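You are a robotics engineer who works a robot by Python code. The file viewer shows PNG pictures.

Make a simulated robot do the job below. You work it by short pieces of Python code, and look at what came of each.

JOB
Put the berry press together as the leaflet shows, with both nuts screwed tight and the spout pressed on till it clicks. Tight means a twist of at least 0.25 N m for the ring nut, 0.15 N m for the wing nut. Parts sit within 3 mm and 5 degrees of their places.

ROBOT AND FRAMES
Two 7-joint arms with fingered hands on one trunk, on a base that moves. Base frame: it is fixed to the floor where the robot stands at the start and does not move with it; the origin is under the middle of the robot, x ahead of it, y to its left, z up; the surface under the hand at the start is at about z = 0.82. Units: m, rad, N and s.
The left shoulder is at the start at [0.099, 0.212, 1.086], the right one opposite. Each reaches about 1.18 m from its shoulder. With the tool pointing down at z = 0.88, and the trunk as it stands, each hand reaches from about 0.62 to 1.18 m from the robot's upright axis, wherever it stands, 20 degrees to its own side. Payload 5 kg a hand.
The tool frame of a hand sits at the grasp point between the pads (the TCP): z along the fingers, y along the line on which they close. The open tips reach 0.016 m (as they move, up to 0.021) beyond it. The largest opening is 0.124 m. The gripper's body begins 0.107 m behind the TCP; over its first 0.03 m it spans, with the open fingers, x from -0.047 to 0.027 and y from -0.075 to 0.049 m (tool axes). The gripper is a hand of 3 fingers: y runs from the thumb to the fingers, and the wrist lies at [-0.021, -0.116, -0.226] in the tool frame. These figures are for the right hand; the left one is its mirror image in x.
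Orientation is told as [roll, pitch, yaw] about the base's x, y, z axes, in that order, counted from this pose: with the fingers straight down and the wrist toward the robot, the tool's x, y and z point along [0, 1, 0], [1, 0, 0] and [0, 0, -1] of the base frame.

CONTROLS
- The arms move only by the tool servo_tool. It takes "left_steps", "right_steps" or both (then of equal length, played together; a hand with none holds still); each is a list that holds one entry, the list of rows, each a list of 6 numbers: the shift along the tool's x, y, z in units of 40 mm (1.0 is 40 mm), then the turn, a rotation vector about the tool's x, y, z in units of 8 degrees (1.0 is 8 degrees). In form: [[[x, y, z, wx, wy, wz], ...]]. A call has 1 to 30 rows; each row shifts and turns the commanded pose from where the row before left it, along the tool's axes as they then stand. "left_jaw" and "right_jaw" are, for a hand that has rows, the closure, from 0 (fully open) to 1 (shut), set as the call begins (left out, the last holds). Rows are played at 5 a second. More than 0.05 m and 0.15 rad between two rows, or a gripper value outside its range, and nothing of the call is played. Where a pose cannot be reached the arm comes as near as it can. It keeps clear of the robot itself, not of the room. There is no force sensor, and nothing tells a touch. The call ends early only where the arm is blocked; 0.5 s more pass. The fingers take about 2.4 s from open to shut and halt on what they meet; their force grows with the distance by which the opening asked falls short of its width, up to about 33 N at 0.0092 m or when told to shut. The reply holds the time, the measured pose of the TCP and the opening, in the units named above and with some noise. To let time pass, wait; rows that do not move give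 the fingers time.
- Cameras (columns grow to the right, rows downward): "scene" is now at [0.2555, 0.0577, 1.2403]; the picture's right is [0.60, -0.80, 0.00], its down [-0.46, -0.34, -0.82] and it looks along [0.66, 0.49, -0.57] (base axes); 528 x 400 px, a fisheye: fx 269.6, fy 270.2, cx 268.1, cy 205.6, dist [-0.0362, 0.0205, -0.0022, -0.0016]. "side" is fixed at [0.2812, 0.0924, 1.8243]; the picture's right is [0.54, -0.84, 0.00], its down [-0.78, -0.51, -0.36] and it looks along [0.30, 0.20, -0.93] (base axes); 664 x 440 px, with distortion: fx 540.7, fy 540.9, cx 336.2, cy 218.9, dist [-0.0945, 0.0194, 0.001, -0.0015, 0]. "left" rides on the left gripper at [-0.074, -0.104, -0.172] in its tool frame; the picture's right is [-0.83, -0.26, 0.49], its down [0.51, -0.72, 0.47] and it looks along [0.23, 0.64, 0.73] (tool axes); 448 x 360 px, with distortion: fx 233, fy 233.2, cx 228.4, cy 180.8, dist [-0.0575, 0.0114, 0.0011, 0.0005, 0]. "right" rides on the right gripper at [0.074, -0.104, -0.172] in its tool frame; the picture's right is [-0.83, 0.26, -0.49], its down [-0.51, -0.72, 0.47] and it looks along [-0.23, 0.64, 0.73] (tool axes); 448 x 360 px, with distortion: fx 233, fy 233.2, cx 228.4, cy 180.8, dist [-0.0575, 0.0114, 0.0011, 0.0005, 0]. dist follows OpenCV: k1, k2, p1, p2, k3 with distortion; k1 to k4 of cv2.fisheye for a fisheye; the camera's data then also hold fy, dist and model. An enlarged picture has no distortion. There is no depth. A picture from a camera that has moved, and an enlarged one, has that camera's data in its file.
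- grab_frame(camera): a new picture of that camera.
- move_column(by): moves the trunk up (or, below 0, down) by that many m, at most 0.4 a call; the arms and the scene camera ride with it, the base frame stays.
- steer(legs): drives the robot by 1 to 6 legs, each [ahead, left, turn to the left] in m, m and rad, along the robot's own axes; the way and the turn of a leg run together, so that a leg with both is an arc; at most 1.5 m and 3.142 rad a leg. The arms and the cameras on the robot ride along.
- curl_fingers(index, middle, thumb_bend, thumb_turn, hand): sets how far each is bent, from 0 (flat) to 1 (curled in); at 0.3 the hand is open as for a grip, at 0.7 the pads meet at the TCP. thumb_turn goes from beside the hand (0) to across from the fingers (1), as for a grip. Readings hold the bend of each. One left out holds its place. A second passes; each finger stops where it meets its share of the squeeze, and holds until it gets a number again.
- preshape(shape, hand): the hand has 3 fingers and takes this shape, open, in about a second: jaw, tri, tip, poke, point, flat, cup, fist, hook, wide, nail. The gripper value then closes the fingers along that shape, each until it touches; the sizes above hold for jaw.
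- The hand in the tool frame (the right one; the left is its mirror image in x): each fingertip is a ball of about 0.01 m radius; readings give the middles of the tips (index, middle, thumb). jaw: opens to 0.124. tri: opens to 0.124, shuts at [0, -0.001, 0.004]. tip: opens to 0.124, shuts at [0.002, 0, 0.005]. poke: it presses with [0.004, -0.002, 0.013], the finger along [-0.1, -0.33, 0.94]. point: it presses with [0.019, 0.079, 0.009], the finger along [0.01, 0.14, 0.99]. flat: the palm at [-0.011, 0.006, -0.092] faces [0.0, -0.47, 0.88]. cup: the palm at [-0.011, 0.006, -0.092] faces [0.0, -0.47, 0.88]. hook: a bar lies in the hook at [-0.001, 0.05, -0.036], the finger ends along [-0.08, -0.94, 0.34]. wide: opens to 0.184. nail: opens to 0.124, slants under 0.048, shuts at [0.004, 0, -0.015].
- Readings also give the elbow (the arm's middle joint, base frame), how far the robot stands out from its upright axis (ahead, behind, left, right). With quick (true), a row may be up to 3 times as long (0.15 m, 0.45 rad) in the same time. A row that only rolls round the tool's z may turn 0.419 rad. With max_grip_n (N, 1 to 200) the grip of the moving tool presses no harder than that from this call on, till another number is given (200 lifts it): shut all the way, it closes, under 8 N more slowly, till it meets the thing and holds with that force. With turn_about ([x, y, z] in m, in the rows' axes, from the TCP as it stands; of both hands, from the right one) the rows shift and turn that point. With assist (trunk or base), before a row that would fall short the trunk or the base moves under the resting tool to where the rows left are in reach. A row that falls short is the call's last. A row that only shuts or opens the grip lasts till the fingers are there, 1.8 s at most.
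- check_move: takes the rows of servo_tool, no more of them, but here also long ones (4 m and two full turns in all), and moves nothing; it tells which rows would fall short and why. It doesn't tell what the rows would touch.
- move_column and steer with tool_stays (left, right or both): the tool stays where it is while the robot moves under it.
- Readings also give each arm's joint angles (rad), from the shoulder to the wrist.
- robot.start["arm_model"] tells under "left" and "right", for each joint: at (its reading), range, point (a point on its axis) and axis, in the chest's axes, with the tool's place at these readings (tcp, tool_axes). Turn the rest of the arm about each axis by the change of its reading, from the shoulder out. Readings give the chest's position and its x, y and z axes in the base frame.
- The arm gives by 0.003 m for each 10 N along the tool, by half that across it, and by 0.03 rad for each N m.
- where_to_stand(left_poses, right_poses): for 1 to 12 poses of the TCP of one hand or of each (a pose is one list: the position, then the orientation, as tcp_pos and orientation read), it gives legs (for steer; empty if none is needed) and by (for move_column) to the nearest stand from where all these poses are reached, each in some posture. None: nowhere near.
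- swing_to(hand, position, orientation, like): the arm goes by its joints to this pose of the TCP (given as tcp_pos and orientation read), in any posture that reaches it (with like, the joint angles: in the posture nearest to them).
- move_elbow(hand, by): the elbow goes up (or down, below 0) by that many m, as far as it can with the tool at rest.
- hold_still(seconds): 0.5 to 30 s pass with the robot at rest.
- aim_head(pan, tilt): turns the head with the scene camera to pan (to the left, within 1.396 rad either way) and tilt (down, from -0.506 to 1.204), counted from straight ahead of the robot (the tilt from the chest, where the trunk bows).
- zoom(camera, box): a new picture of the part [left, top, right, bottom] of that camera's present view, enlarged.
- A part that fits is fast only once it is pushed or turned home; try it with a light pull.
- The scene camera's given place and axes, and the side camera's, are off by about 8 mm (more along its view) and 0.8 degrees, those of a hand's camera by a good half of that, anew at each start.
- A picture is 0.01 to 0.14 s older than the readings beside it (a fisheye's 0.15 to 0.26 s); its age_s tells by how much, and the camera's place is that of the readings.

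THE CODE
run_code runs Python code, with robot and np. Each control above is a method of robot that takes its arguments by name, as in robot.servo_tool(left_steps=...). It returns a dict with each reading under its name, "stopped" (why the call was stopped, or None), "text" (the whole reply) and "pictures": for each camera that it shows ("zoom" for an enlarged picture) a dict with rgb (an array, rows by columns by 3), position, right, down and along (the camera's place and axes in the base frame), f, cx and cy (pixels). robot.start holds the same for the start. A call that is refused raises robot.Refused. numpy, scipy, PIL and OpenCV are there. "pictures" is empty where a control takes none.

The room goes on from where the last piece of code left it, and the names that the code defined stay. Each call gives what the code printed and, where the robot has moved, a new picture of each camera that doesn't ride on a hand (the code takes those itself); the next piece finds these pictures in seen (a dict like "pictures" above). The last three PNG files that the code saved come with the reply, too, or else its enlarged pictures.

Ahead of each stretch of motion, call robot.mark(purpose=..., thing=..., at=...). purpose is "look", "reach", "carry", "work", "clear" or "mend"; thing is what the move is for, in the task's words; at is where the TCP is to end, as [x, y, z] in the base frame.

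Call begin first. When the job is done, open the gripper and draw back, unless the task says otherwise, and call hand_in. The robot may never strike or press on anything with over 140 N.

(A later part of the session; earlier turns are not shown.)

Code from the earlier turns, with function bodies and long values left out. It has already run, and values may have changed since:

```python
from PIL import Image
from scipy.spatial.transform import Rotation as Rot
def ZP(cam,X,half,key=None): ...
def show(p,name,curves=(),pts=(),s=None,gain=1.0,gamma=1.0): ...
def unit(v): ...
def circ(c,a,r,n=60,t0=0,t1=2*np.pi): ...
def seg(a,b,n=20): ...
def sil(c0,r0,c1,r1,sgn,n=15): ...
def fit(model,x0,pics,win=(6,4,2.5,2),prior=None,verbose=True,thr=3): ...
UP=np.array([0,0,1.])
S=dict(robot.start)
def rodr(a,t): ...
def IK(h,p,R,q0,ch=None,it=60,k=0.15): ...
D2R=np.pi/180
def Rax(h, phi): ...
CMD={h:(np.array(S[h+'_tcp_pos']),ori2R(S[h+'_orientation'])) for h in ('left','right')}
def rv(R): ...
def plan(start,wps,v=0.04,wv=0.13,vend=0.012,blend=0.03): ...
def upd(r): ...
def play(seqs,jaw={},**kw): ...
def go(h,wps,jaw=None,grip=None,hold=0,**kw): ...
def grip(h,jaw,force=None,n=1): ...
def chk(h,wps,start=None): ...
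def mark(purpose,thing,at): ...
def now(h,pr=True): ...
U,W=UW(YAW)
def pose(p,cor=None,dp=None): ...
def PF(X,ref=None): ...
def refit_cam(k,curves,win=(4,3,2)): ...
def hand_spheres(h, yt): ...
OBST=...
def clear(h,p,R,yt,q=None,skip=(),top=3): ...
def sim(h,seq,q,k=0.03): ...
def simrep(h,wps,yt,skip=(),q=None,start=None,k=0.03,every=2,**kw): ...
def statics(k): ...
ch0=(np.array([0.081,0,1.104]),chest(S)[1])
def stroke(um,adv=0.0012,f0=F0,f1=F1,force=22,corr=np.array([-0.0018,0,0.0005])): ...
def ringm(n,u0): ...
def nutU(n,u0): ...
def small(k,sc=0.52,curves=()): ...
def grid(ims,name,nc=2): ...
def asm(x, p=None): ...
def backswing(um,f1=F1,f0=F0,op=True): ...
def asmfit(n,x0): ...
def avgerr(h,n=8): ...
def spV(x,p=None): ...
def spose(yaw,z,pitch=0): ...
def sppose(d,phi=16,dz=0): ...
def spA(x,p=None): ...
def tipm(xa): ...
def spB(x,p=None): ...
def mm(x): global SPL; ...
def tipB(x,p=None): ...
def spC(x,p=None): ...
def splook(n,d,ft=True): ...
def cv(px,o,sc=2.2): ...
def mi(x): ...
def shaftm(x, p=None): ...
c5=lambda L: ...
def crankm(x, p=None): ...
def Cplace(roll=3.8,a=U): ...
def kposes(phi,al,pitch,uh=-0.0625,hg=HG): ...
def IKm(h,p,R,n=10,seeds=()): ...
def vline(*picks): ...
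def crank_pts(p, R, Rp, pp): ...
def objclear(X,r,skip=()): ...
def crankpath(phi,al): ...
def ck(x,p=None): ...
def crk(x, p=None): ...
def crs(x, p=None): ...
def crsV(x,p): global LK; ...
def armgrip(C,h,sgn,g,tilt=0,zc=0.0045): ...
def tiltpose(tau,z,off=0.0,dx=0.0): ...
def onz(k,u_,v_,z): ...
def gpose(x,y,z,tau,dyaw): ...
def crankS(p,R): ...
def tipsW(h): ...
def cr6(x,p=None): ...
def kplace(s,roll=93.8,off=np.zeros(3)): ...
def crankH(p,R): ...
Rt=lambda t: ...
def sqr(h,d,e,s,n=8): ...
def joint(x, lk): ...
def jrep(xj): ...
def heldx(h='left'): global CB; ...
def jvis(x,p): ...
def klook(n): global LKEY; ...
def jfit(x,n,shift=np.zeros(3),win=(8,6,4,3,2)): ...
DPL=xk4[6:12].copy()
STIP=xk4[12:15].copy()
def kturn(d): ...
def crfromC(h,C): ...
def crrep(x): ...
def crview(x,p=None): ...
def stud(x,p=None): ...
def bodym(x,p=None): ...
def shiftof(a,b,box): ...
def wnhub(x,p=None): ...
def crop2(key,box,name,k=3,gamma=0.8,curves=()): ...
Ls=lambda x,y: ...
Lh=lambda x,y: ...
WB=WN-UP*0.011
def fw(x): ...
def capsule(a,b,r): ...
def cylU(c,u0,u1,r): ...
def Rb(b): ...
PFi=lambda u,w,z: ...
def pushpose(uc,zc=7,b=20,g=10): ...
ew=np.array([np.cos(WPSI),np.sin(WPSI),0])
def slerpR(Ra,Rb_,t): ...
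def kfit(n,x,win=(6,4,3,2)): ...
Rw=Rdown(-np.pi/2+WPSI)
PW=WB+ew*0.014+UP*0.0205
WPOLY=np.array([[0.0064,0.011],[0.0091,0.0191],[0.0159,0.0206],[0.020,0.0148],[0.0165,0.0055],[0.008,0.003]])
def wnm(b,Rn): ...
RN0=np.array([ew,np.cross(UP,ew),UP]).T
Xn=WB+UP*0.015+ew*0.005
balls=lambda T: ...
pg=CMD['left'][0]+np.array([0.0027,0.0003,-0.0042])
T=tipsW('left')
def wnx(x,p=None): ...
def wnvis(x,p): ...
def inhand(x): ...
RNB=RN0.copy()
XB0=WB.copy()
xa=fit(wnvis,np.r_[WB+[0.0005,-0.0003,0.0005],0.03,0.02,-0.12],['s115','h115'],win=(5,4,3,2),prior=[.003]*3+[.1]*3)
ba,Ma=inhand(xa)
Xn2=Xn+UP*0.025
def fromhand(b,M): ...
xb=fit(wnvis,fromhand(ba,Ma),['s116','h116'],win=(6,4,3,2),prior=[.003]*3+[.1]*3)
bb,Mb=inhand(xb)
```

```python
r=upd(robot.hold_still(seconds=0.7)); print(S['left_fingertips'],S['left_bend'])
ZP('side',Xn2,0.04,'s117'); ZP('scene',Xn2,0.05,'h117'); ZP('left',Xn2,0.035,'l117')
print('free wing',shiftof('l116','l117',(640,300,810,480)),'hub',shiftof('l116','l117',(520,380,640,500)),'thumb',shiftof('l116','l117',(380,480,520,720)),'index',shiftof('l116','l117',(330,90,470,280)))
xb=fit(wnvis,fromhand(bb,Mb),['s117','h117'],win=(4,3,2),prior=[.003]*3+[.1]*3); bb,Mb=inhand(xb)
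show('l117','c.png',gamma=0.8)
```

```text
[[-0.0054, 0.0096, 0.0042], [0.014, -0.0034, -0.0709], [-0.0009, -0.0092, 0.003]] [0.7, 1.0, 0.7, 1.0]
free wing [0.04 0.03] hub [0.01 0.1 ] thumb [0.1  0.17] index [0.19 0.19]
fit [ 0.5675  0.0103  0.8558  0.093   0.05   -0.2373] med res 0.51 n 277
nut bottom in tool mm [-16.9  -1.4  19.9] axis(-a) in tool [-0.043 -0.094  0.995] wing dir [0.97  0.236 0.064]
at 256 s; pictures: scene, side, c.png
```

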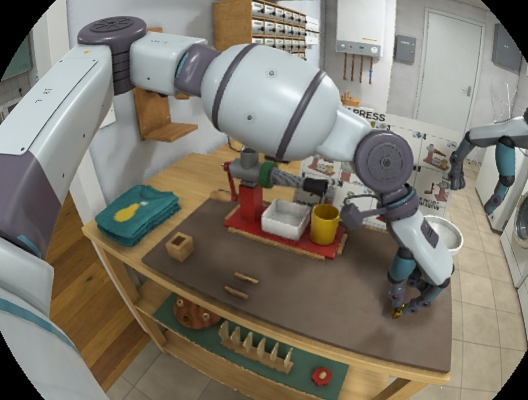

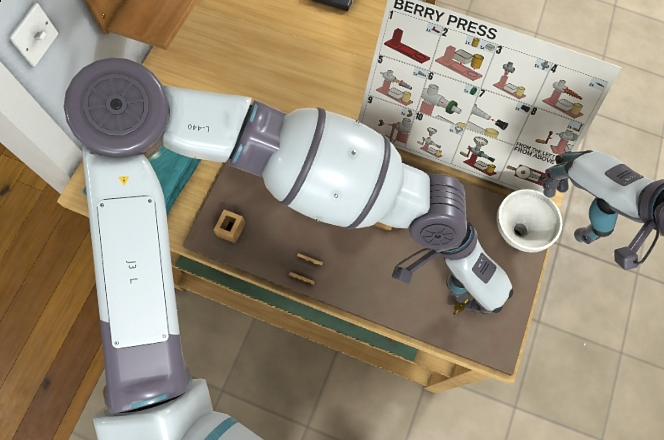

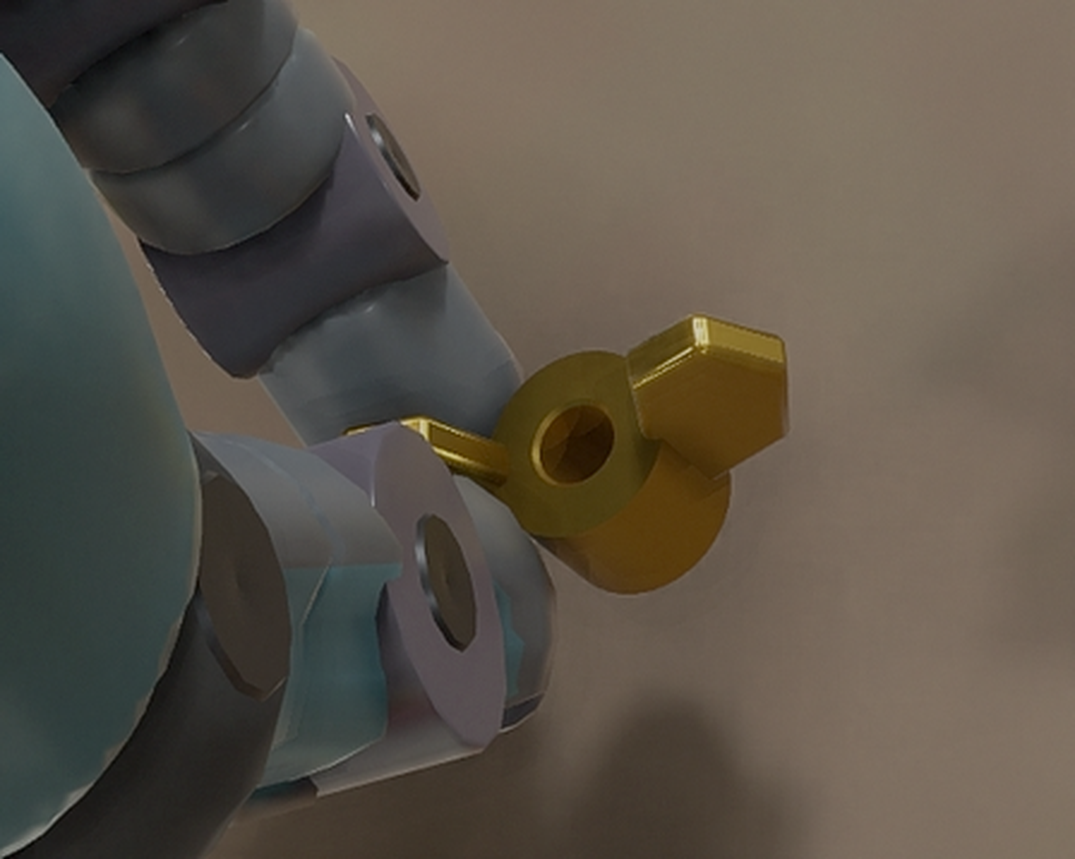

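```python
_hs=hand_spheres
def hand_spheres(h,yt):
    sp,lab=_hs(h,yt)
    if S.get(h+'_shape')=='tip':
        sp=sp.copy(); sg=-1 if h=='left' else 1
        for i,l in enumerate(lab):
            if l.startswith('idx'): sp[i,0]-=sg*np.interp(sp[i,2],[-0.098,0.005],[0,0.006])
        ch=np.array([(-0.013*sg,0.045,-0.100,0.015),(-0.016*sg,0.040,-0.044,0.0135),(-0.015*sg,0.004,-0.040,0.012),(-0.014*sg,-0.004,-0.062,0.010)])
        k=[i for i,l in enumerate(lab) if l.startswith('mid')]; sp[k]=np.concatenate([np.linspace(a,b,5) for a,b in zip(ch[:-1],ch[1:])])
    return sp,lab
dn=unit(np.array([-0.033,-0.092,0.995])); 
def rot_from_to(a,b):
    c=np.cross(a,b); n=np.linalg.norm(c); return rodr(c/n,np.arctan2(n,a@b)) if n>1e-9 else np.eye(3)
SAX=U.copy(); ST=PFi(-76.8,-1.2,-0.2)
def nutpose(phi,s,b=None,d=None):
    """s: mm that the nut's face is past the stud's tip"""
    b=bb if b is None else b; d=dn if d is None else d
    R=rot_from_to(U,SAX)@Rax('left',phi)@rot_from_to(d,np.array([0,0,1.])); return ST+SAX*s/1000-R@b,R
q=np.array([0.25,1.5,0.4,1.7,2.1,-1.05,0.55])
for phi in (-45,-30,-15,0,20,40,60,75,90,105):
    p,R=nutpose(phi,-10); q,e,m,pts=IK('left',p,R,q,ch0,k=0.05)
    p2,R2=nutpose(phi,14)
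    print(phi,'e%.3f m%.2f'%(e,m),np.round(q,2),np.round(pts[3],2),clear('left',p,R,0.011,q,('shaft','khub'),3),clear('left',p2,R2,0.011,None,('shaft',),2))
```

```text
-45 e0.000 m0.56 [ 0.77  0.52  0.62  1.58  2.3  -1.22 -0.34] [0.19 0.47 0.7 ] [(-101, 'table', 'fore0.16'), (-79, 'cloth', 'fore0.04'), (12, 'mat', 'fore0.20')] [(-73, 'cloth', 'wrist0'), (-30, 'table', 'wrist0')]
-30 e0.000 m0.68 [ 0.68  0.57  0.63  1.68  2.19 -1.12 -0.05] [0.15 0.49 0.7 ] [(-91, 'cloth', 'fore0.13'), (-82, 'table', 'fore0.16'), (27, 'mat', 'fore0.20')] [(-50, 'cloth', 'wrist0'), (-7, 'table', 'wrist0')]
-15 e0.000 m0.76 [ 0.58  0.66  0.62  1.75  2.1  -1.04  0.25] [0.11 0.52 0.73] [(-83, 'cloth', 'fore0.13'), (-50, 'table', 'fore0.16'), (29, 'karm', 'thumb3')] [(-20, 'cloth', 'wrist0'), (5, 'khub', 'thumb3')]
0 e0.000 m0.71 [ 0.48  0.78  0.62  1.81  2.03 -1.    0.55] [0.08 0.56 0.77] [(-48, 'cloth', 'fore0.13'), (-12, 'table', 'fore0.16'), (30, 'karm', 'thumb3')] [(5, 'khub', 'thumb3'), (7, 'karm', 'thumb3')]
20 e0.000 m0.67 [ 0.36  0.95  0.63  1.84  1.98 -1.02  0.92] [0.06 0.61 0.83] [(0, 'cloth', 'fore0.16'), (31, 'karm', 'thumb3'), (36, 'knob', 'mid1')] [(5, 'khub', 'thumb3'), (7, 'karm', 'idx2')]
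40 e0.000 m0.69 [ 0.27  1.11  0.64  1.83  2.   -1.13  1.24] [0.06 0.65 0.9 ] [(29, 'knob', 'mid0'), (31, 'karm', 'idx2'), (41, 'boss', 'thumb3')] [(6, 'khub', 'thumb3'), (7, 'karm', 'idx2')]
60 e0.000 m0.73 [ 0.24  1.26  0.62  1.77  2.09 -1.28  1.49] [0.08 0.67 0.97] [(30, 'knob', 'mid0'), (32, 'karm', 'idx2'), (41, 'boss', 'thumb3')] [(6, 'khub', 'thumb3'), (8, 'karm', 'idx2')]
75 e0.000 m0.62 [ 0.24  1.39  0.55  1.7   2.2  -1.39  1.64] [0.1  0.69 1.02] [(31, 'knob', 'idx1'), (32, 'karm', 'idx2'), (41, 'boss', 'thumb3')] [(6, 'khub', 'thumb3'), (10, 'karm', 'idx2')]
90 e0.000 m0.50 [ 0.24  1.54  0.43  1.61  2.37 -1.47  1.73] [0.13 0.69 1.08] [(33, 'karm', 'idx2'), (33, 'knob', 'idx1'), (33, 'mill', 'cam0')] [(6, 'khub', 'thumb3'), (11, 'karm', 'idx2')]
105 e0.000 m0.30 [ 0.08  1.7   0.45  1.51  2.56 -1.57  1.8 ] [0.17 0.68 1.14] [(22, 'mill', 'wrist0'), (34, 'karm', 'idx2'), (37, 'knob', 'idx1')] [(6, 'khub', 'thumb3'), (12, 'karm', 'idx2')]
at 256 s; pictures: none, as the robot has not moved
```

```python
OBST.pop('wing',None)
pi_,Ri=nutpose(85,-9)
pa,Ra=nutpose(85,-32)
wps=[(np.array([0.578,0.06,0.95]),Rw),(np.array([0.565,0.30,0.99]),slerpR(Rw,Ri,0.45)),(pa-W*0.055+UP*0.012,slerpR(Rw,Ri,0.93)),(pa,Ra),(pi_,Ri)]
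qq=simrep('left',wps,0.011,every=1,blend=0.02,v=0.04); print(np.round(qq,2))
q=qq
for phi in range(80,-1,-10):
    p,R=nutpose(phi,11); q,e,m,pts=IK('left',p,R,q,ch0,it=10,k=0.03); print(phi,round(m,2),np.round(pts[3],2),clear('left',p,R,0.011,q,('shaft','khub','karm','boss','barrel'),2))
chk('left',wps)
```

```text
0 [ 360.8 -150.   -72.6] e0.000 m0.18 elb [0.42 0.52 1.26] [(49, 'mat', 'thumb3'), (57, 'table', 'thumb3')]
1 [ 340.3 -148.1  -43. ] e0.000 m0.24 elb [0.4  0.54 1.27] [(79, 'mat', 'thumb3'), (87, 'table', 'thumb3')]
2 [ 314.  -145.3  -16.4] e0.000 m0.31 elb [0.38 0.56 1.26] [(105, 'mat', 'thumb3'), (113, 'table', 'thumb3')]
3 [ 291.8 -142.3  -12.5] e0.000 m0.35 elb [0.36 0.58 1.25] [(109, 'mat', 'thumb3'), (117, 'table', 'thumb3')]
4 [ 269.8 -139.3   -8.8] e0.000 m0.32 elb [0.34 0.6  1.24] [(113, 'mat', 'idx2'), (117, 'spoutf', 'thumb2')]
5 [ 247.8 -136.3   -5.1] e0.000 m0.30 elb [0.32 0.61 1.23] [(105, 'spoutf', 'thumb2'), (110, 'cup', 'thumb3')]
6 [ 225.8 -133.3   -1.4] e0.000 m0.28 elb [0.3  0.63 1.22] [(95, 'spoutf', 'thumb2'), (102, 'cup', 'thumb3')]
7 [ 203.8 -130.3    2.3] e0.000 m0.26 elb [0.28 0.64 1.2 ] [(89, 'spoutf', 'thumb2'), (97, 'cup', 'thumb3')]
8 [ 181.8 -127.4    6. ] e0.000 m0.25 elb [0.25 0.65 1.19] [(86, 'spoutf', 'thumb3'), (95, 'cup', 'thumb3')]
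9 [ 159.8 -124.4    9.7] e0.000 m0.24 elb [0.23 0.67 1.17] [(83, 'spoutf', 'thumb3'), (92, 'screen', 'thumb3')]
10 [ 137.8 -121.4   13.4] e0.000 m0.23 elb [0.2  0.68 1.15] [(80, 'spoutf', 'thumb3'), (89, 'screen', 'thumb3')]
11 [ 115.7 -118.4   17.1] e0.000 m0.23 elb [0.18 0.68 1.14] [(79, 'spoutf', 'thumb3'), (85, 'screen', 'thumb3')]
12 [  93.8 -115.4   20.7] e0.000 m0.24 elb [0.16 0.69 1.12] [(80, 'barrel', 'thumb3'), (80, 'screen', 'thumb3')]
13 [  73.8 -112.1   21.7] e0.000 m0.25 elb [0.13 0.69 1.1 ] [(72, 'barrel', 'thumb3'), (75, 'screen', 'thumb3')]
14 [  55.2 -108.4   20.7] e0.000 m0.27 elb [0.11 0.69 1.09] [(66, 'barrel', 'thumb3'), (67, 'screen', 'thumb3')]
15 [  36.7 -104.8   19.7] e0.000 m0.29 elb [0.1  0.69 1.07] [(62, 'barrel', 'thumb3'), (63, 'neck', 'thumb2')]
16 [  18.2 -101.2   18.7] e0.000 m0.17 elb [0.08 0.69 1.06] [(59, 'barrel', 'thumb3'), (59, 'neck', 'thumb2')]
17 [ -0.4 -97.6  17.7] e0.004 m0.00 elb [0.07 0.69 1.05] [(56, 'barrel', 'thumb3'), (56, 'neck', 'thumb3')]
18 [-18.9 -94.   16.7] e0.062 m0.00 elb [0.06 0.69 1.03] [(53, 'barrel', 'thumb3'), (55, 'neck', 'thumb3')]
19 [-37.5 -90.3  15.7] e0.103 m0.00 elb [0.07 0.68 0.97] [(51, 'barrel', 'thumb3'), (58, 'neck', 'thumb3')]
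20 [-56.  -86.7  14.8] e0.111 m0.00 elb [0.15 0.61 0.83] [(50, 'barrel', 'thumb3'), (59, 'khub', 'thumb3')]
21 [-74.5 -83.1  13.8] e0.165 m0.00 elb [0.2  0.57 0.79] [(25, 'cloth', 'fore0.26'), (55, 'barrel', 'thumb3')]
22 [-93.1 -79.5  12.8] e0.230 m0.00 elb [0.21 0.57 0.79] [(17, 'cloth', 'fore0.26'), (53, 'table', 'fore0.32')]
23 [-111.6  -75.9   11.8] e0.296 m0.00 elb [0.21 0.57 0.79] [(9, 'cloth', 'fore0.26'), (45, 'table', 'fore0.32')]
24 [-127.3  -67.7    9.8] e0.362 m0.00 elb [0.22 0.56 0.79] [(0, 'cloth', 'fore0.26'), (34, 'table', 'fore0.32')]
25 [-129.3  -41.     4. ] e0.418 m0.00 elb [0.24 0.56 0.8 ] [(-11, 'cloth', 'fore0.32'), (20, 'table', 'fore0.32')]
26 [-122.1  -20.1   -0.6] e0.451 m0.00 elb [0.26 0.56 0.8 ] [(-26, 'cloth', 'fore0.32'), (8, 'table', 'fore0.35')]
27 [-106.3  -17.4   -1.2] e0.444 m0.00 elb [0.26 0.55 0.8 ] [(-29, 'cloth', 'fore0.32'), (4, 'table', 'fore0.35')]
[ 1.03  0.76  0.53  1.59  1.77 -2.01 -3.  ]
80 0.0 [0.25 0.54 0.78] [(-27, 'cloth', 'fore0.29'), (4, 'table', 'fore0.32')]
70 0.0 [0.22 0.53 0.76] [(-29, 'cloth', 'fore0.26'), (10, 'table', 'fore0.26')]
60 0.0 [0.19 0.52 0.74] [(-25, 'cloth', 'fore0.20'), (9, 'table', 'fore0.23')]
50 0.0 [0.15 0.51 0.72] [(-24, 'cloth', 'fore0.16'), (9, 'table', 'fore0.20')]
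40 0.0 [0.12 0.49 0.7 ] [(-26, 'cloth', 'fore0.13'), (6, 'table', 'fore0.16')]
30 0.0 [0.09 0.46 0.68] [(-25, 'cloth', 'fore0.10'), (-1, 'table', 'fore0.13')]
20 0.0 [0.08 0.43 0.66] [(-38, 'cloth', 'fore0.07'), (-9, 'table', 'fore0.10')]
10 0.0 [0.09 0.38 0.64] [(-59, 'cloth', 'fore0.04'), (-33, 'table', 'fore0.04')]
0 0.0 [0.11 0.32 0.63] [(-58, 'table', 'fore0.04'), (-50, 'cloth', 'fore0.04')]
left hand would fall short: row 3, 4, 5 (row 3: joint 6, 7 at its end (1 is at the shoulder); short by 0.102 m and 0.681 rad; another posture of the arm reaches the last pose; with assist the robot looks for a place from which the rows are in reach)
left fingertips at the last pose, as now bent (base frame): [[0.631, 0.502, 0.958], [0.601, 0.572, 0.977], [0.625, 0.501, 0.977]]
at 256 s; pictures: scene, side
```

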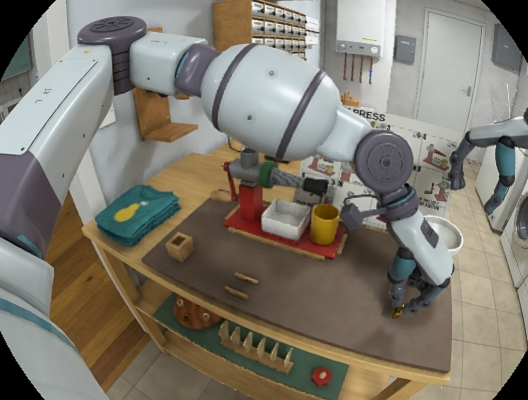

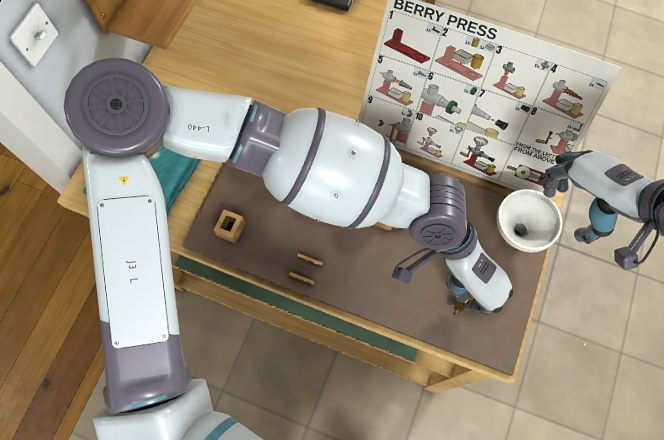

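```python
def Rcarry(ts,tt):
    sw=rot_from_to(Rw[:,2],Ri[:,2]); swv=rv(sw); Rm=sw@Rw; tw=rv(Rm.T@Ri)[2]
    if tw>0: tw-=2*np.pi
    return Rot.from_rotvec(swv*ts).as_matrix()@Rw@rodr(np.array([0,0,1.]),tw*tt),tw
print(Rcarry(1,1)[1]/D2R, np.round(rv(Rcarry(1,1)[0].T@Ri),3))
wps=[(np.array([0.578,0.05,0.94]),Rcarry(0.08,0.10)[0]),(np.array([0.575,0.19,0.98]),Rcarry(0.35,0.38)[0]),(np.array([0.57,0.34,0.99]),Rcarry(0.65,0.66)[0]),(pa-W*0.055+UP*0.012,Rcarry(0.93,0.92)[0]),(pa,Ra),(pi_,Ri)]
qq=simrep('left',wps,0.011,every=1,blend=0.02,v=0.04); print(np.round(qq,2))
q=qq
for phi in range(80,-1,-10):
    p,R=nutpose(phi,11); q,e,m,pts=IK('left',p,R,q,ch0,it=10,k=0.03); print(phi,round(m,2),np.round(pts[3],2),clear('left',p,R,0.011,q,('shaft','khub','karm','boss','barrel'),2))
_=chk('left',wps)
```

```text
-183.79320336229057 [ 0. -0. -0.]
0 [ 364.7 -150.6  -77.4] e0.000 m0.18 elb [0.42 0.52 1.27] [(44, 'mat', 'thumb3'), (52, 'table', 'thumb3')]
1 [ 350.6 -149.6  -55.6] e0.000 m0.23 elb [0.39 0.54 1.28] [(65, 'mat', 'thumb3'), (73, 'table', 'thumb3')]
2 [ 335.  -148.4  -32.8] e0.000 m0.27 elb [0.36 0.56 1.29] [(88, 'mat', 'thumb3'), (96, 'table', 'thumb3')]
3 [ 317.3 -145.8  -23.3] e0.000 m0.24 elb [0.34 0.58 1.29] [(97, 'mat', 'thumb3'), (105, 'table', 'thumb3')]
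4 [ 299.  -142.7  -18. ] e0.000 m0.21 elb [0.31 0.59 1.29] [(102, 'mat', 'thumb3'), (110, 'table', 'thumb3')]
5 [ 280.8 -139.6  -12.7] e0.000 m0.19 elb [0.28 0.61 1.29] [(107, 'mat', 'thumb3'), (115, 'table', 'thumb3')]
6 [ 262.5 -136.5   -7.4] e0.000 m0.16 elb [0.26 0.62 1.29] [(112, 'mat', 'thumb3'), (114, 'spoutf', 'mid1')]
7 [ 244.2 -133.4   -2.1] e0.000 m0.14 elb [0.23 0.63 1.28] [(97, 'spoutf', 'mid1'), (117, 'cup', 'mid1')]
8 [ 225.9 -130.3    3.2] e0.000 m0.11 elb [0.2  0.64 1.27] [(80, 'spoutf', 'mid0'), (106, 'screen', 'mid0')]
9 [ 207.7 -127.2    8.5] e0.000 m0.09 elb [0.18 0.66 1.25] [(68, 'spoutf', 'mid0'), (89, 'screen', 'mid0')]
10 [ 188.8 -124.1   12.6] e0.000 m0.08 elb [0.16 0.67 1.21] [(62, 'spoutf', 'mid0'), (76, 'screen', 'mid0')]
11 [ 169.6 -121.1   14. ] e0.000 m0.09 elb [0.14 0.69 1.15] [(57, 'spoutf', 'mid0'), (66, 'screen', 'mid0')]
12 [ 150.3 -118.1   15.3] e0.000 m0.10 elb [0.13 0.69 1.03] [(53, 'spoutf', 'mid0'), (61, 'screen', 'mid0')]
13 [ 131.  -115.    16.6] e0.000 m0.12 elb [0.12 0.68 0.99] [(54, 'screen', 'mid0'), (56, 'spoutf', 'mid0')]
14 [ 111.7 -112.    17.9] e0.000 m0.13 elb [0.12 0.67 0.96] [(43, 'neck', 'mid0'), (46, 'barrel', 'mid0')]
15 [  92.4 -109.    19.2] e0.000 m0.15 elb [0.11 0.67 0.94] [(31, 'neck', 'mid0'), (39, 'barrel', 'mid0')]
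16 [  73.2 -106.    20.5] e0.000 m0.17 elb [0.1  0.66 0.93] [(28, 'neck', 'mid0'), (37, 'barrel', 'idx0')]
17 [  53.8 -102.9   21.8] e0.000 m0.19 elb [0.09 0.66 0.91] [(23, 'neck', 'idx0'), (33, 'barrel', 'idx0')]
18 [ 31.1 -99.2  21.3] e0.000 m0.23 elb [0.09 0.66 0.91] [(21, 'neck', 'idx0'), (26, 'barrel', 'idx0')]
19 [  6.5 -95.1  19.7] e0.000 m0.30 elb [0.08 0.65 0.91] [(19, 'barrel', 'idx0'), (29, 'neck', 'idx0')]
20 [-18.  -91.   18.1] e0.000 m0.36 elb [0.08 0.66 0.91] [(24, 'barrel', 'idx1'), (25, 'khub', 'idx0')]
21 [-42.6 -86.9  16.5] e0.000 m0.43 elb [0.08 0.66 0.91] [(30, 'khub', 'idx1'), (32, 'shaft', 'idx0')]
22 [-67.1 -82.8  14.9] e0.000 m0.50 elb [0.08 0.66 0.92] [(41, 'khub', 'idx1'), (43, 'shaft', 'idx1')]
23 [-91.7 -78.7  13.3] e0.000 m0.45 elb [0.08 0.66 0.92] [(53, 'khub', 'idx2'), (53, 'shaft', 'idx1')]
24 [-116.2  -74.6   11.7] e0.000 m0.41 elb [0.08 0.66 0.93] [(64, 'shaft', 'idx2'), (65, 'khub', 'idx2')]
25 [-129.3  -60.2    8.2] e0.000 m0.40 elb [0.08 0.67 0.95] [(51, 'wall', 'fore0.16'), (61, 'shaft', 'idx2')]
26 [-129.3  -36.6    3. ] e0.000 m0.44 elb [0.1  0.68 0.99] [(43, 'wall', 'fore0.20'), (47, 'shaft', 'idx2')]
27 [-122.4  -19.7   -0.7] e0.000 m0.49 elb [0.12 0.69 1.03] [(30, 'mill', 'cam0'), (33, 'shaft', 'thumb3')]
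28 [-106.3  -17.4   -1.2] e0.000 m0.53 elb [0.12 0.69 1.04] [(18, 'shaft', 'thumb3'), (28, 'khub', 'thumb3')]
[ 0.4   1.45  0.36  1.64  2.26 -1.48  1.74]
80 0.59 [0.11 0.69 1.02] [(22, 'knob', 'idx0'), (49, 'cloth', 'mid0')]
70 0.63 [0.1  0.68 0.97] [(23, 'knob', 'idx0'), (48, 'cloth', 'mid0')]
60 0.68 [0.09 0.66 0.93] [(20, 'knob', 'mid0'), (48, 'cloth', 'mid0')]
50 0.67 [0.08 0.65 0.9 ] [(17, 'knob', 'mid0'), (51, 'cloth', 'mid0')]
40 0.65 [0.08 0.63 0.86] [(18, 'knob', 'mid0'), (31, 'cloth', 'fore0.20')]
30 0.63 [0.07 0.61 0.83] [(9, 'cloth', 'fore0.16'), (21, 'knob', 'mid0')]
20 0.63 [0.08 0.59 0.8 ] [(-14, 'cloth', 'fore0.16'), (26, 'knob', 'mid0')]
10 0.65 [0.08 0.56 0.77] [(-36, 'cloth', 'fore0.16'), (2, 'table', 'fore0.16')]
0 0.67 [0.1  0.53 0.74] [(-56, 'cloth', 'fore0.13'), (-23, 'table', 'fore0.16')]
every row is in reach
left fingertips at the last pose, as now bent (base frame): [[0.631, 0.502, 0.958], [0.601, 0.572, 0.977], [0.625, 0.501, 0.977]]
at 256 s; pictures: scene, side
```

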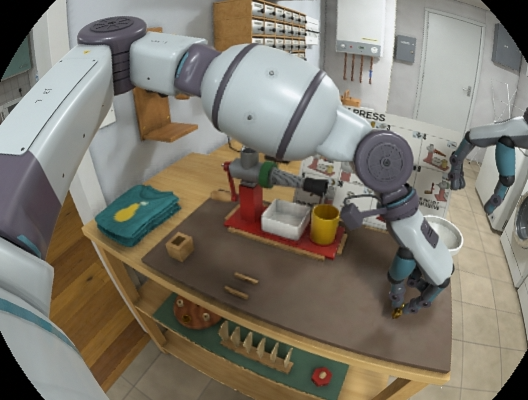

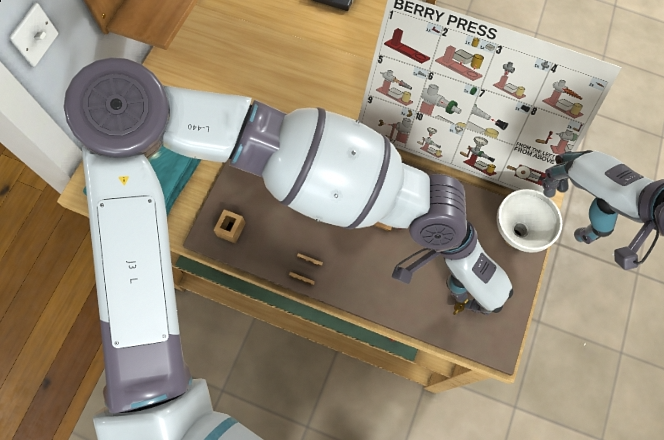

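```python
def score(wps,pr=False):
    seq=plan(CMD['left'],wps,blend=0.025,v=0.04); o=sim('left',seq,S['left_joint angles'],0.03)
    m=min(x[2] for x in o[3:]); e=max(x[1] for x in o); cl=min((clear('left',p,R,0.011,x[0],(),1)[0] for (p,R),x in list(zip(seq,o))[1:-3]))
    dq=max(np.abs(a[0]-b[0]).max() for a,b in zip(o[:-1],o[1:]))
    return len(seq),round(m,2),round(e,3),cl,round(min(x[3][3][2] for x in o),2),round(dq,2)
cands={
'late':[(np.array([0.58,0.06,0.94]),Rcarry(0.06,0.03)[0]),(np.array([0.575,0.27,0.99]),Rcarry(0.25,0.22)[0]),(np.array([0.575,0.46,1.0]),Rcarry(0.55,0.58)[0]),(pa-W*0.03-U*0.012+UP*0.02,Rcarry(0.88,0.88)[0])],
'over':[(np.array([0.59,0.05,0.96]),Rcarry(0.05,0.08)[0]),(np.array([0.63,0.20,1.07]),Rcarry(0.25,0.36)[0]),(np.array([0.64,0.39,1.08]),Rcarry(0.55,0.66)[0]),(pa-W*0.01-U*0.012+UP*0.05,Rcarry(0.88,0.93)[0])],
'mid':[(np.array([0.585,0.06,0.95]),Rcarry(0.05,0.05)[0]),(np.array([0.60,0.25,1.04]),Rcarry(0.25,0.28)[0]),(np.array([0.61,0.44,1.05]),Rcarry(0.55,0.62)[0]),(pa-W*0.015-U*0.012+UP*0.035,Rcarry(0.88,0.91)[0])]}
for k,w in cands.items(): print(k,score(w+[(pa,Ra),(pi_,Ri)]))
```

```text
late (31, 0.28, np.float64(0.0), (15, 'neck', 'mid0'), np.float64(1.0), np.float64(0.12))
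over (30, 0.28, np.float64(0.0), (30, 'neck', 'idx2'), np.float64(1.0), np.float64(0.14))
mid (30, 0.29, np.float64(0.0), (25, 'neck', 'idx2'), np.float64(1.02), np.float64(0.11))
at 256 s; pictures: none, as the robot has not moved
```

```python
wps=[(np.array([0.585,0.06,0.95]),Rcarry(0.05,0.05)[0]),(np.array([0.60,0.25,1.05]),Rcarry(0.25,0.28)[0]),(np.array([0.605,0.44,1.062]),Rcarry(0.55,0.62)[0]),(pa-W*0.018-U*0.008+UP*0.04,Rcarry(0.88,0.91)[0]),(pa,Ra),(pi_,Ri)]
sc=score(wps); print(sc)
seq=plan(CMD['left'],wps,blend=0.025,v=0.04); o=sim('left',seq,S['left_joint angles'],0.03)
for (p,R),x in list(zip(seq,o))[16:]: print(PF(p),PF(p+R@bb),clear('left',p,R,0.011,x[0],(),2),objclear((p+R@(bb-dn*0.012))[None],0.021))
```

```text
(30, 0.29, np.float64(0.0), (37, 'neck', 'idx2'), np.float64(1.02), np.float64(0.11))
[-25.8 -52.9  93. ] [  0.2 -52.8  90.5] [(38, 'neck', 'idx2'), (66, 'barrel', 'idx2')] (37, 'neck')
[-44.7 -48.9  92.8] [-18.8 -46.5  91.3] [(43, 'neck', 'idx2'), (64, 'barrel', 'idx2')] (38, 'neck')
[-57.4 -46.9  87. ] [-31.5 -43.   86.5] [(45, 'neck', 'idx2'), (59, 'barrel', 'idx2')] (37, 'neck')
[-68.7 -45.3  80.2] [-43.1 -39.9  80.6] [(49, 'neck', 'idx2'), (55, 'barrel', 'idx2')] (38, 'neck')
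[-80.  -43.6  73.3] [-54.9 -36.7  74.5] [(55, 'barrel', 'idx2'), (55, 'khub', 'idx2')] (41, 'neck')
[-91.4 -42.   66.5] [-66.7 -33.5  68.2] [(52, 'khub', 'idx2'), (54, 'shaft', 'idx2')] (47, 'neck')
[-102.7  -40.4   59.7] [-78.7 -30.3  61.7] [(52, 'khub', 'idx2'), (52, 'shaft', 'idx2')] (45, 'khub')
[-114.1  -38.7   52.8] [-90.8 -27.1  55. ] [(52, 'shaft', 'idx2'), (54, 'khub', 'idx2')] (45, 'khub')
[-125.4  -37.1   46. ] [-102.9  -24.    48.1] [(54, 'shaft', 'idx2'), (57, 'wall', 'fore0.20')] (44, 'shaft')
[-134.8  -34.8   38. ] [-113.2  -20.3   39.9] [(48, 'wall', 'fore0.20'), (57, 'shaft', 'idx2')] (44, 'shaft')
[-134.4  -28.8   24.2] [-113.2  -13.6   25.8] [(41, 'wall', 'fore0.20'), (49, 'shaft', 'idx2')] (35, 'shaft')
[-131.6  -22.6   10.3] [-110.8   -6.8   11.6] [(37, 'mill', 'cam0'), (38, 'wall', 'fore0.20')] (26, 'shaft')
[-122.5  -18.     0.2] [-102.    -1.8    1.2] [(29, 'mill', 'cam0'), (33, 'shaft', 'thumb3')] (15, 'shaft')
[-106.3  -17.4   -1.2] [-85.8  -1.2  -0.2] [(18, 'shaft', 'thumb3'), (28, 'khub', 'thumb3')] (-1, 'shaft')
at 256 s; pictures: none, as the robot has not moved
```

```python
pi_,Ri=nutpose(80,-9); pa,Ra=nutpose(80,-24)
wps=[(np.array([0.585,0.06,0.95]),Rcarry(0.05,0.05)[0]),(np.array([0.60,0.25,1.05]),Rcarry(0.25,0.28)[0]),(np.array([0.605,0.44,1.062]),Rcarry(0.55,0.62)[0]),(pa-W*0.018-U*0.004+UP*0.035,Rcarry(0.88,0.91)[0]),(pa,Ra),(pi_,Ri)]
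sc=score(wps); print(sc)
seq=plan(CMD['left'],wps,blend=0.018,v=0.04); o=sim('left',seq,S['left_joint angles'],0.03)
for (p,R),x in list(zip(seq,o))[-6:]: print(PF(p),PF(p+R@bb),clear('left',p,R,0.011,x[0],(),3))
assert sc[1]>0.2 and sc[3][0]>25
r=play({'left':seq+[seq[-1]]*3},{})
print(S['left_fingertips'])
Xs=PFi(-82,0,0)
ZP('side',Xs,0.04,'s118'); ZP('scene',Xs+U*0.02,0.065,'h118'); ZP('left',Xs,0.035,'l118')
x0=fromhand(bb,Mb); sm=stud(np.r_[ST,0,0])
for k,n in(('s118','a.png'),('h118','b.png')): show(k,n,wnx(x0)[:4]+sm,gamma=0.8)
show('l118','c.png',gamma=0.8)
```

```text
(29, 0.29, np.float64(0.0), (37, 'neck', 'idx2'), np.float64(1.02), np.float64(0.11))
[-114.1  -37.1   41.1] [-91.3 -24.7  44.2] [(43, 'shaft', 'idx2'), (48, 'khub', 'idx2'), (59, 'boss', 'idx2')]
[-123.2  -35.2   33.1] [-101.3  -21.2   36.1] [(45, 'shaft', 'idx2'), (53, 'khub', 'idx2'), (56, 'wall', 'fore0.16')]
[-124.   -29.3   20.9] [-102.6  -14.5   23.8] [(39, 'shaft', 'idx2'), (49, 'wall', 'fore0.20'), (50, 'khub', 'idx2')]
[-122.6  -23.2    8.9] [-101.7   -7.7   11.6] [(35, 'shaft', 'idx2'), (44, 'wall', 'fore0.20'), (46, 'khub', 'thumb3')]
[-119.4  -18.6    0.1] [-98.8  -2.7   2.6] [(31, 'shaft', 'thumb3'), (40, 'knob', 'idx1'), (41, 'khub', 'thumb3')]
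[-106.3  -17.3   -2.6] [-85.8  -1.2  -0.2] [(18, 'shaft', 'thumb3'), (28, 'khub', 'thumb3'), (31, 'karm', 'idx2')]
left t 263.6 tcp [0.6249 0.5043 0.9664] err mm [ 0.6 -1.5  1.3] rot deg [ 0.02 -0.08 -0.1 ] w 0.0001 q [-0.002, 1.475, 0.744, 1.677, 2.293, -1.388, 1.66] elbow [0.1083, 0.6884, 1.0507] chest [0.0838, 0.0007, 1.0956] [-0.0034, -0.0049, 0.0] stopped None
[[-0.003, 0.0101, 0.005], [0.014, -0.0034, -0.0709], [-0.0012, -0.0092, 0.0027]]
at 264 s; pictures: scene, side, a.png, b.png, c.png
```

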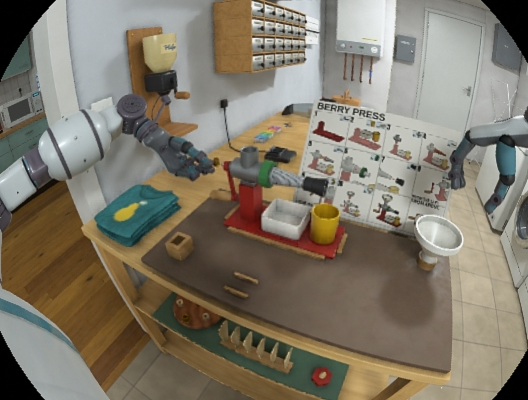

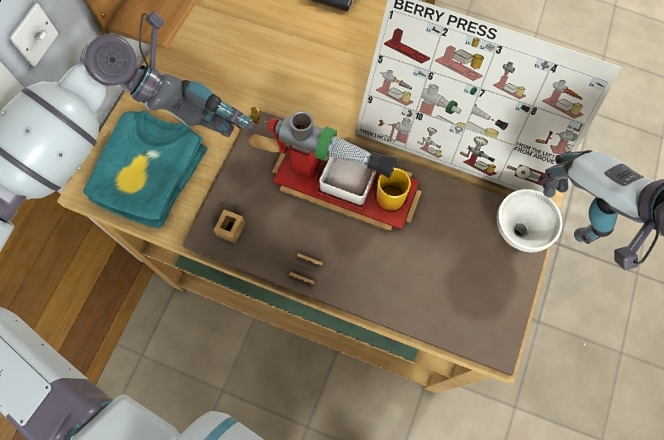

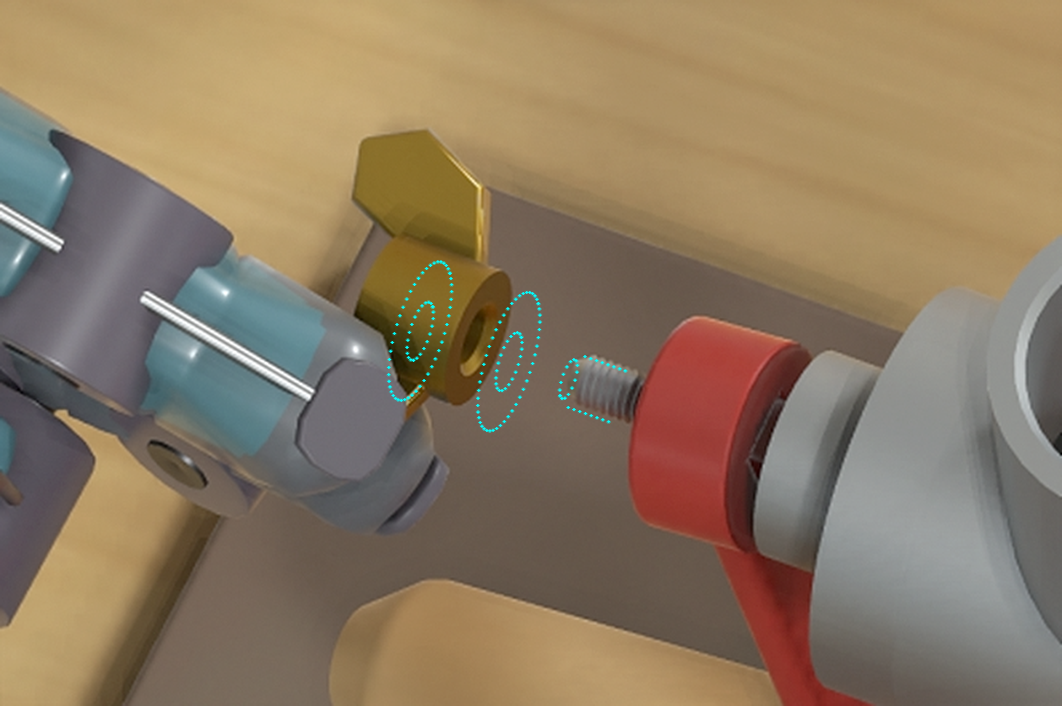

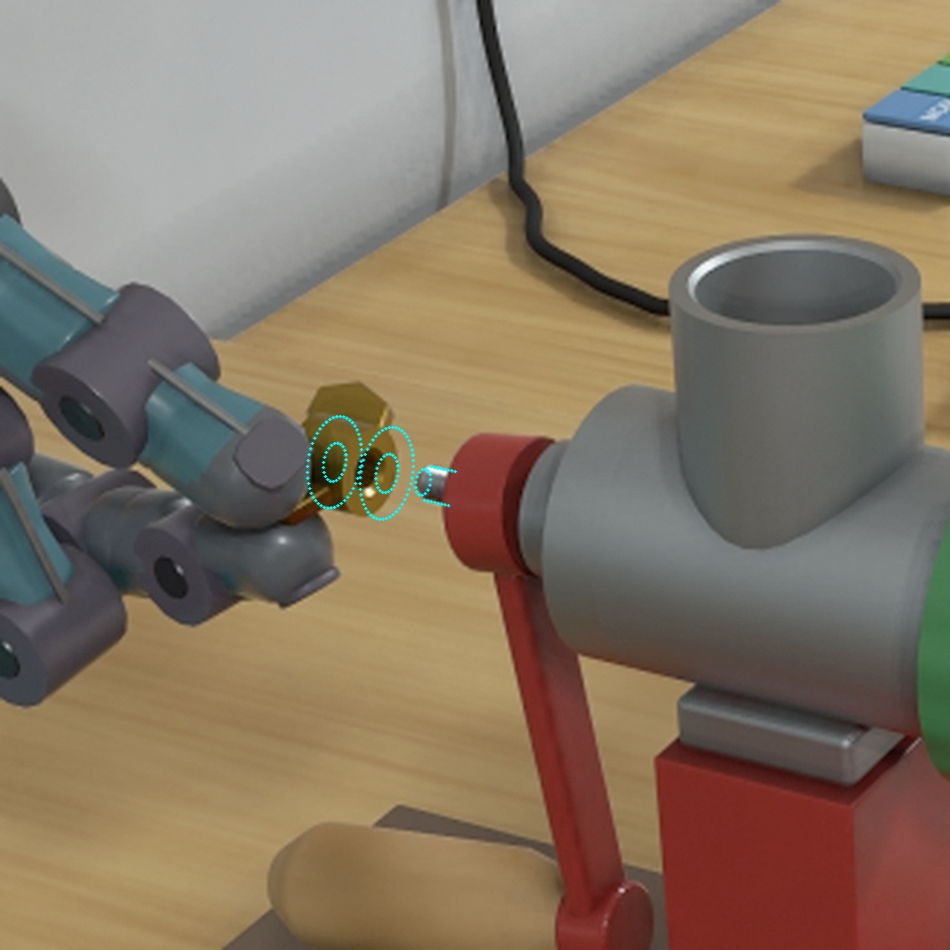

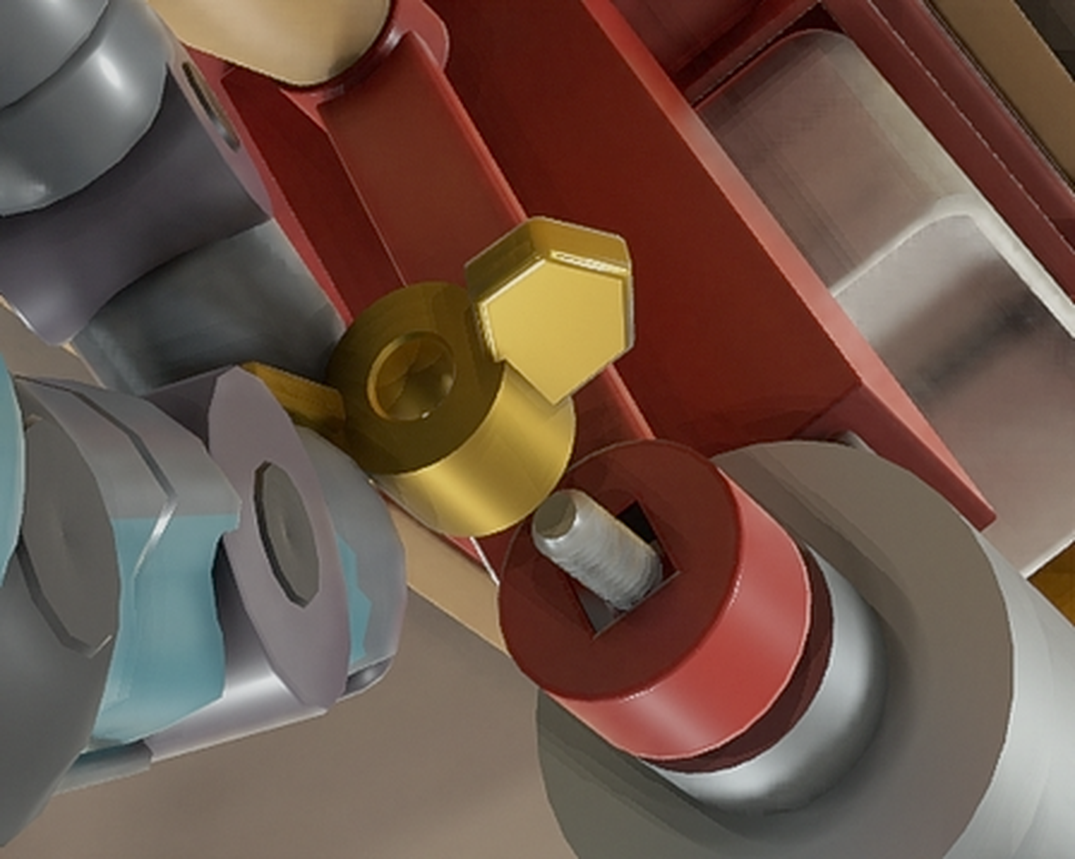

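```python
print(DPL)
refit_cam('h118',statics(0)[5:])
p_,R_=now('left'); RNB=R_@Mb
xn0=np.r_[p_+R_@bb-U*0.0032+W*0.001+UP*0.0005,0,0,0]
# hand-picked points
def wn_s(x):
    b=np.array(x[:3]); Rn=Rot.from_rotvec(x[3:6]).as_matrix()@RNB; e,n,a=Rn.T
    return wnm(b,Rn)[:4]+[sil(b,0.0081,b+a*0.011,0.0081,g,8) for g in(1,-1)]
show('s118','a.png',wnx(xn0),gamma=0.8,s=3.2); Image.open('a.png').crop((600,200,1400,900)).save('a.png')
show('h118','b.png',wnx(xn0),gamma=0.7,s=7.2); Image.open('b.png').crop((1100,1450,2000,2200)).save('b.png')
```

```text
[ 0.0014  0.0078  0.0045  0.0201  0.0064 -0.0135]
cam h118 [ 0.8  0.1  0.  -0.1  0.1 -0. ]
now left [0.624  0.5037 0.9657] err mm [-0.3 -2.1  0.6] rot deg [ 0.   -0.09 -0.05]
at 264 s; pictures: a.png, b.png
```

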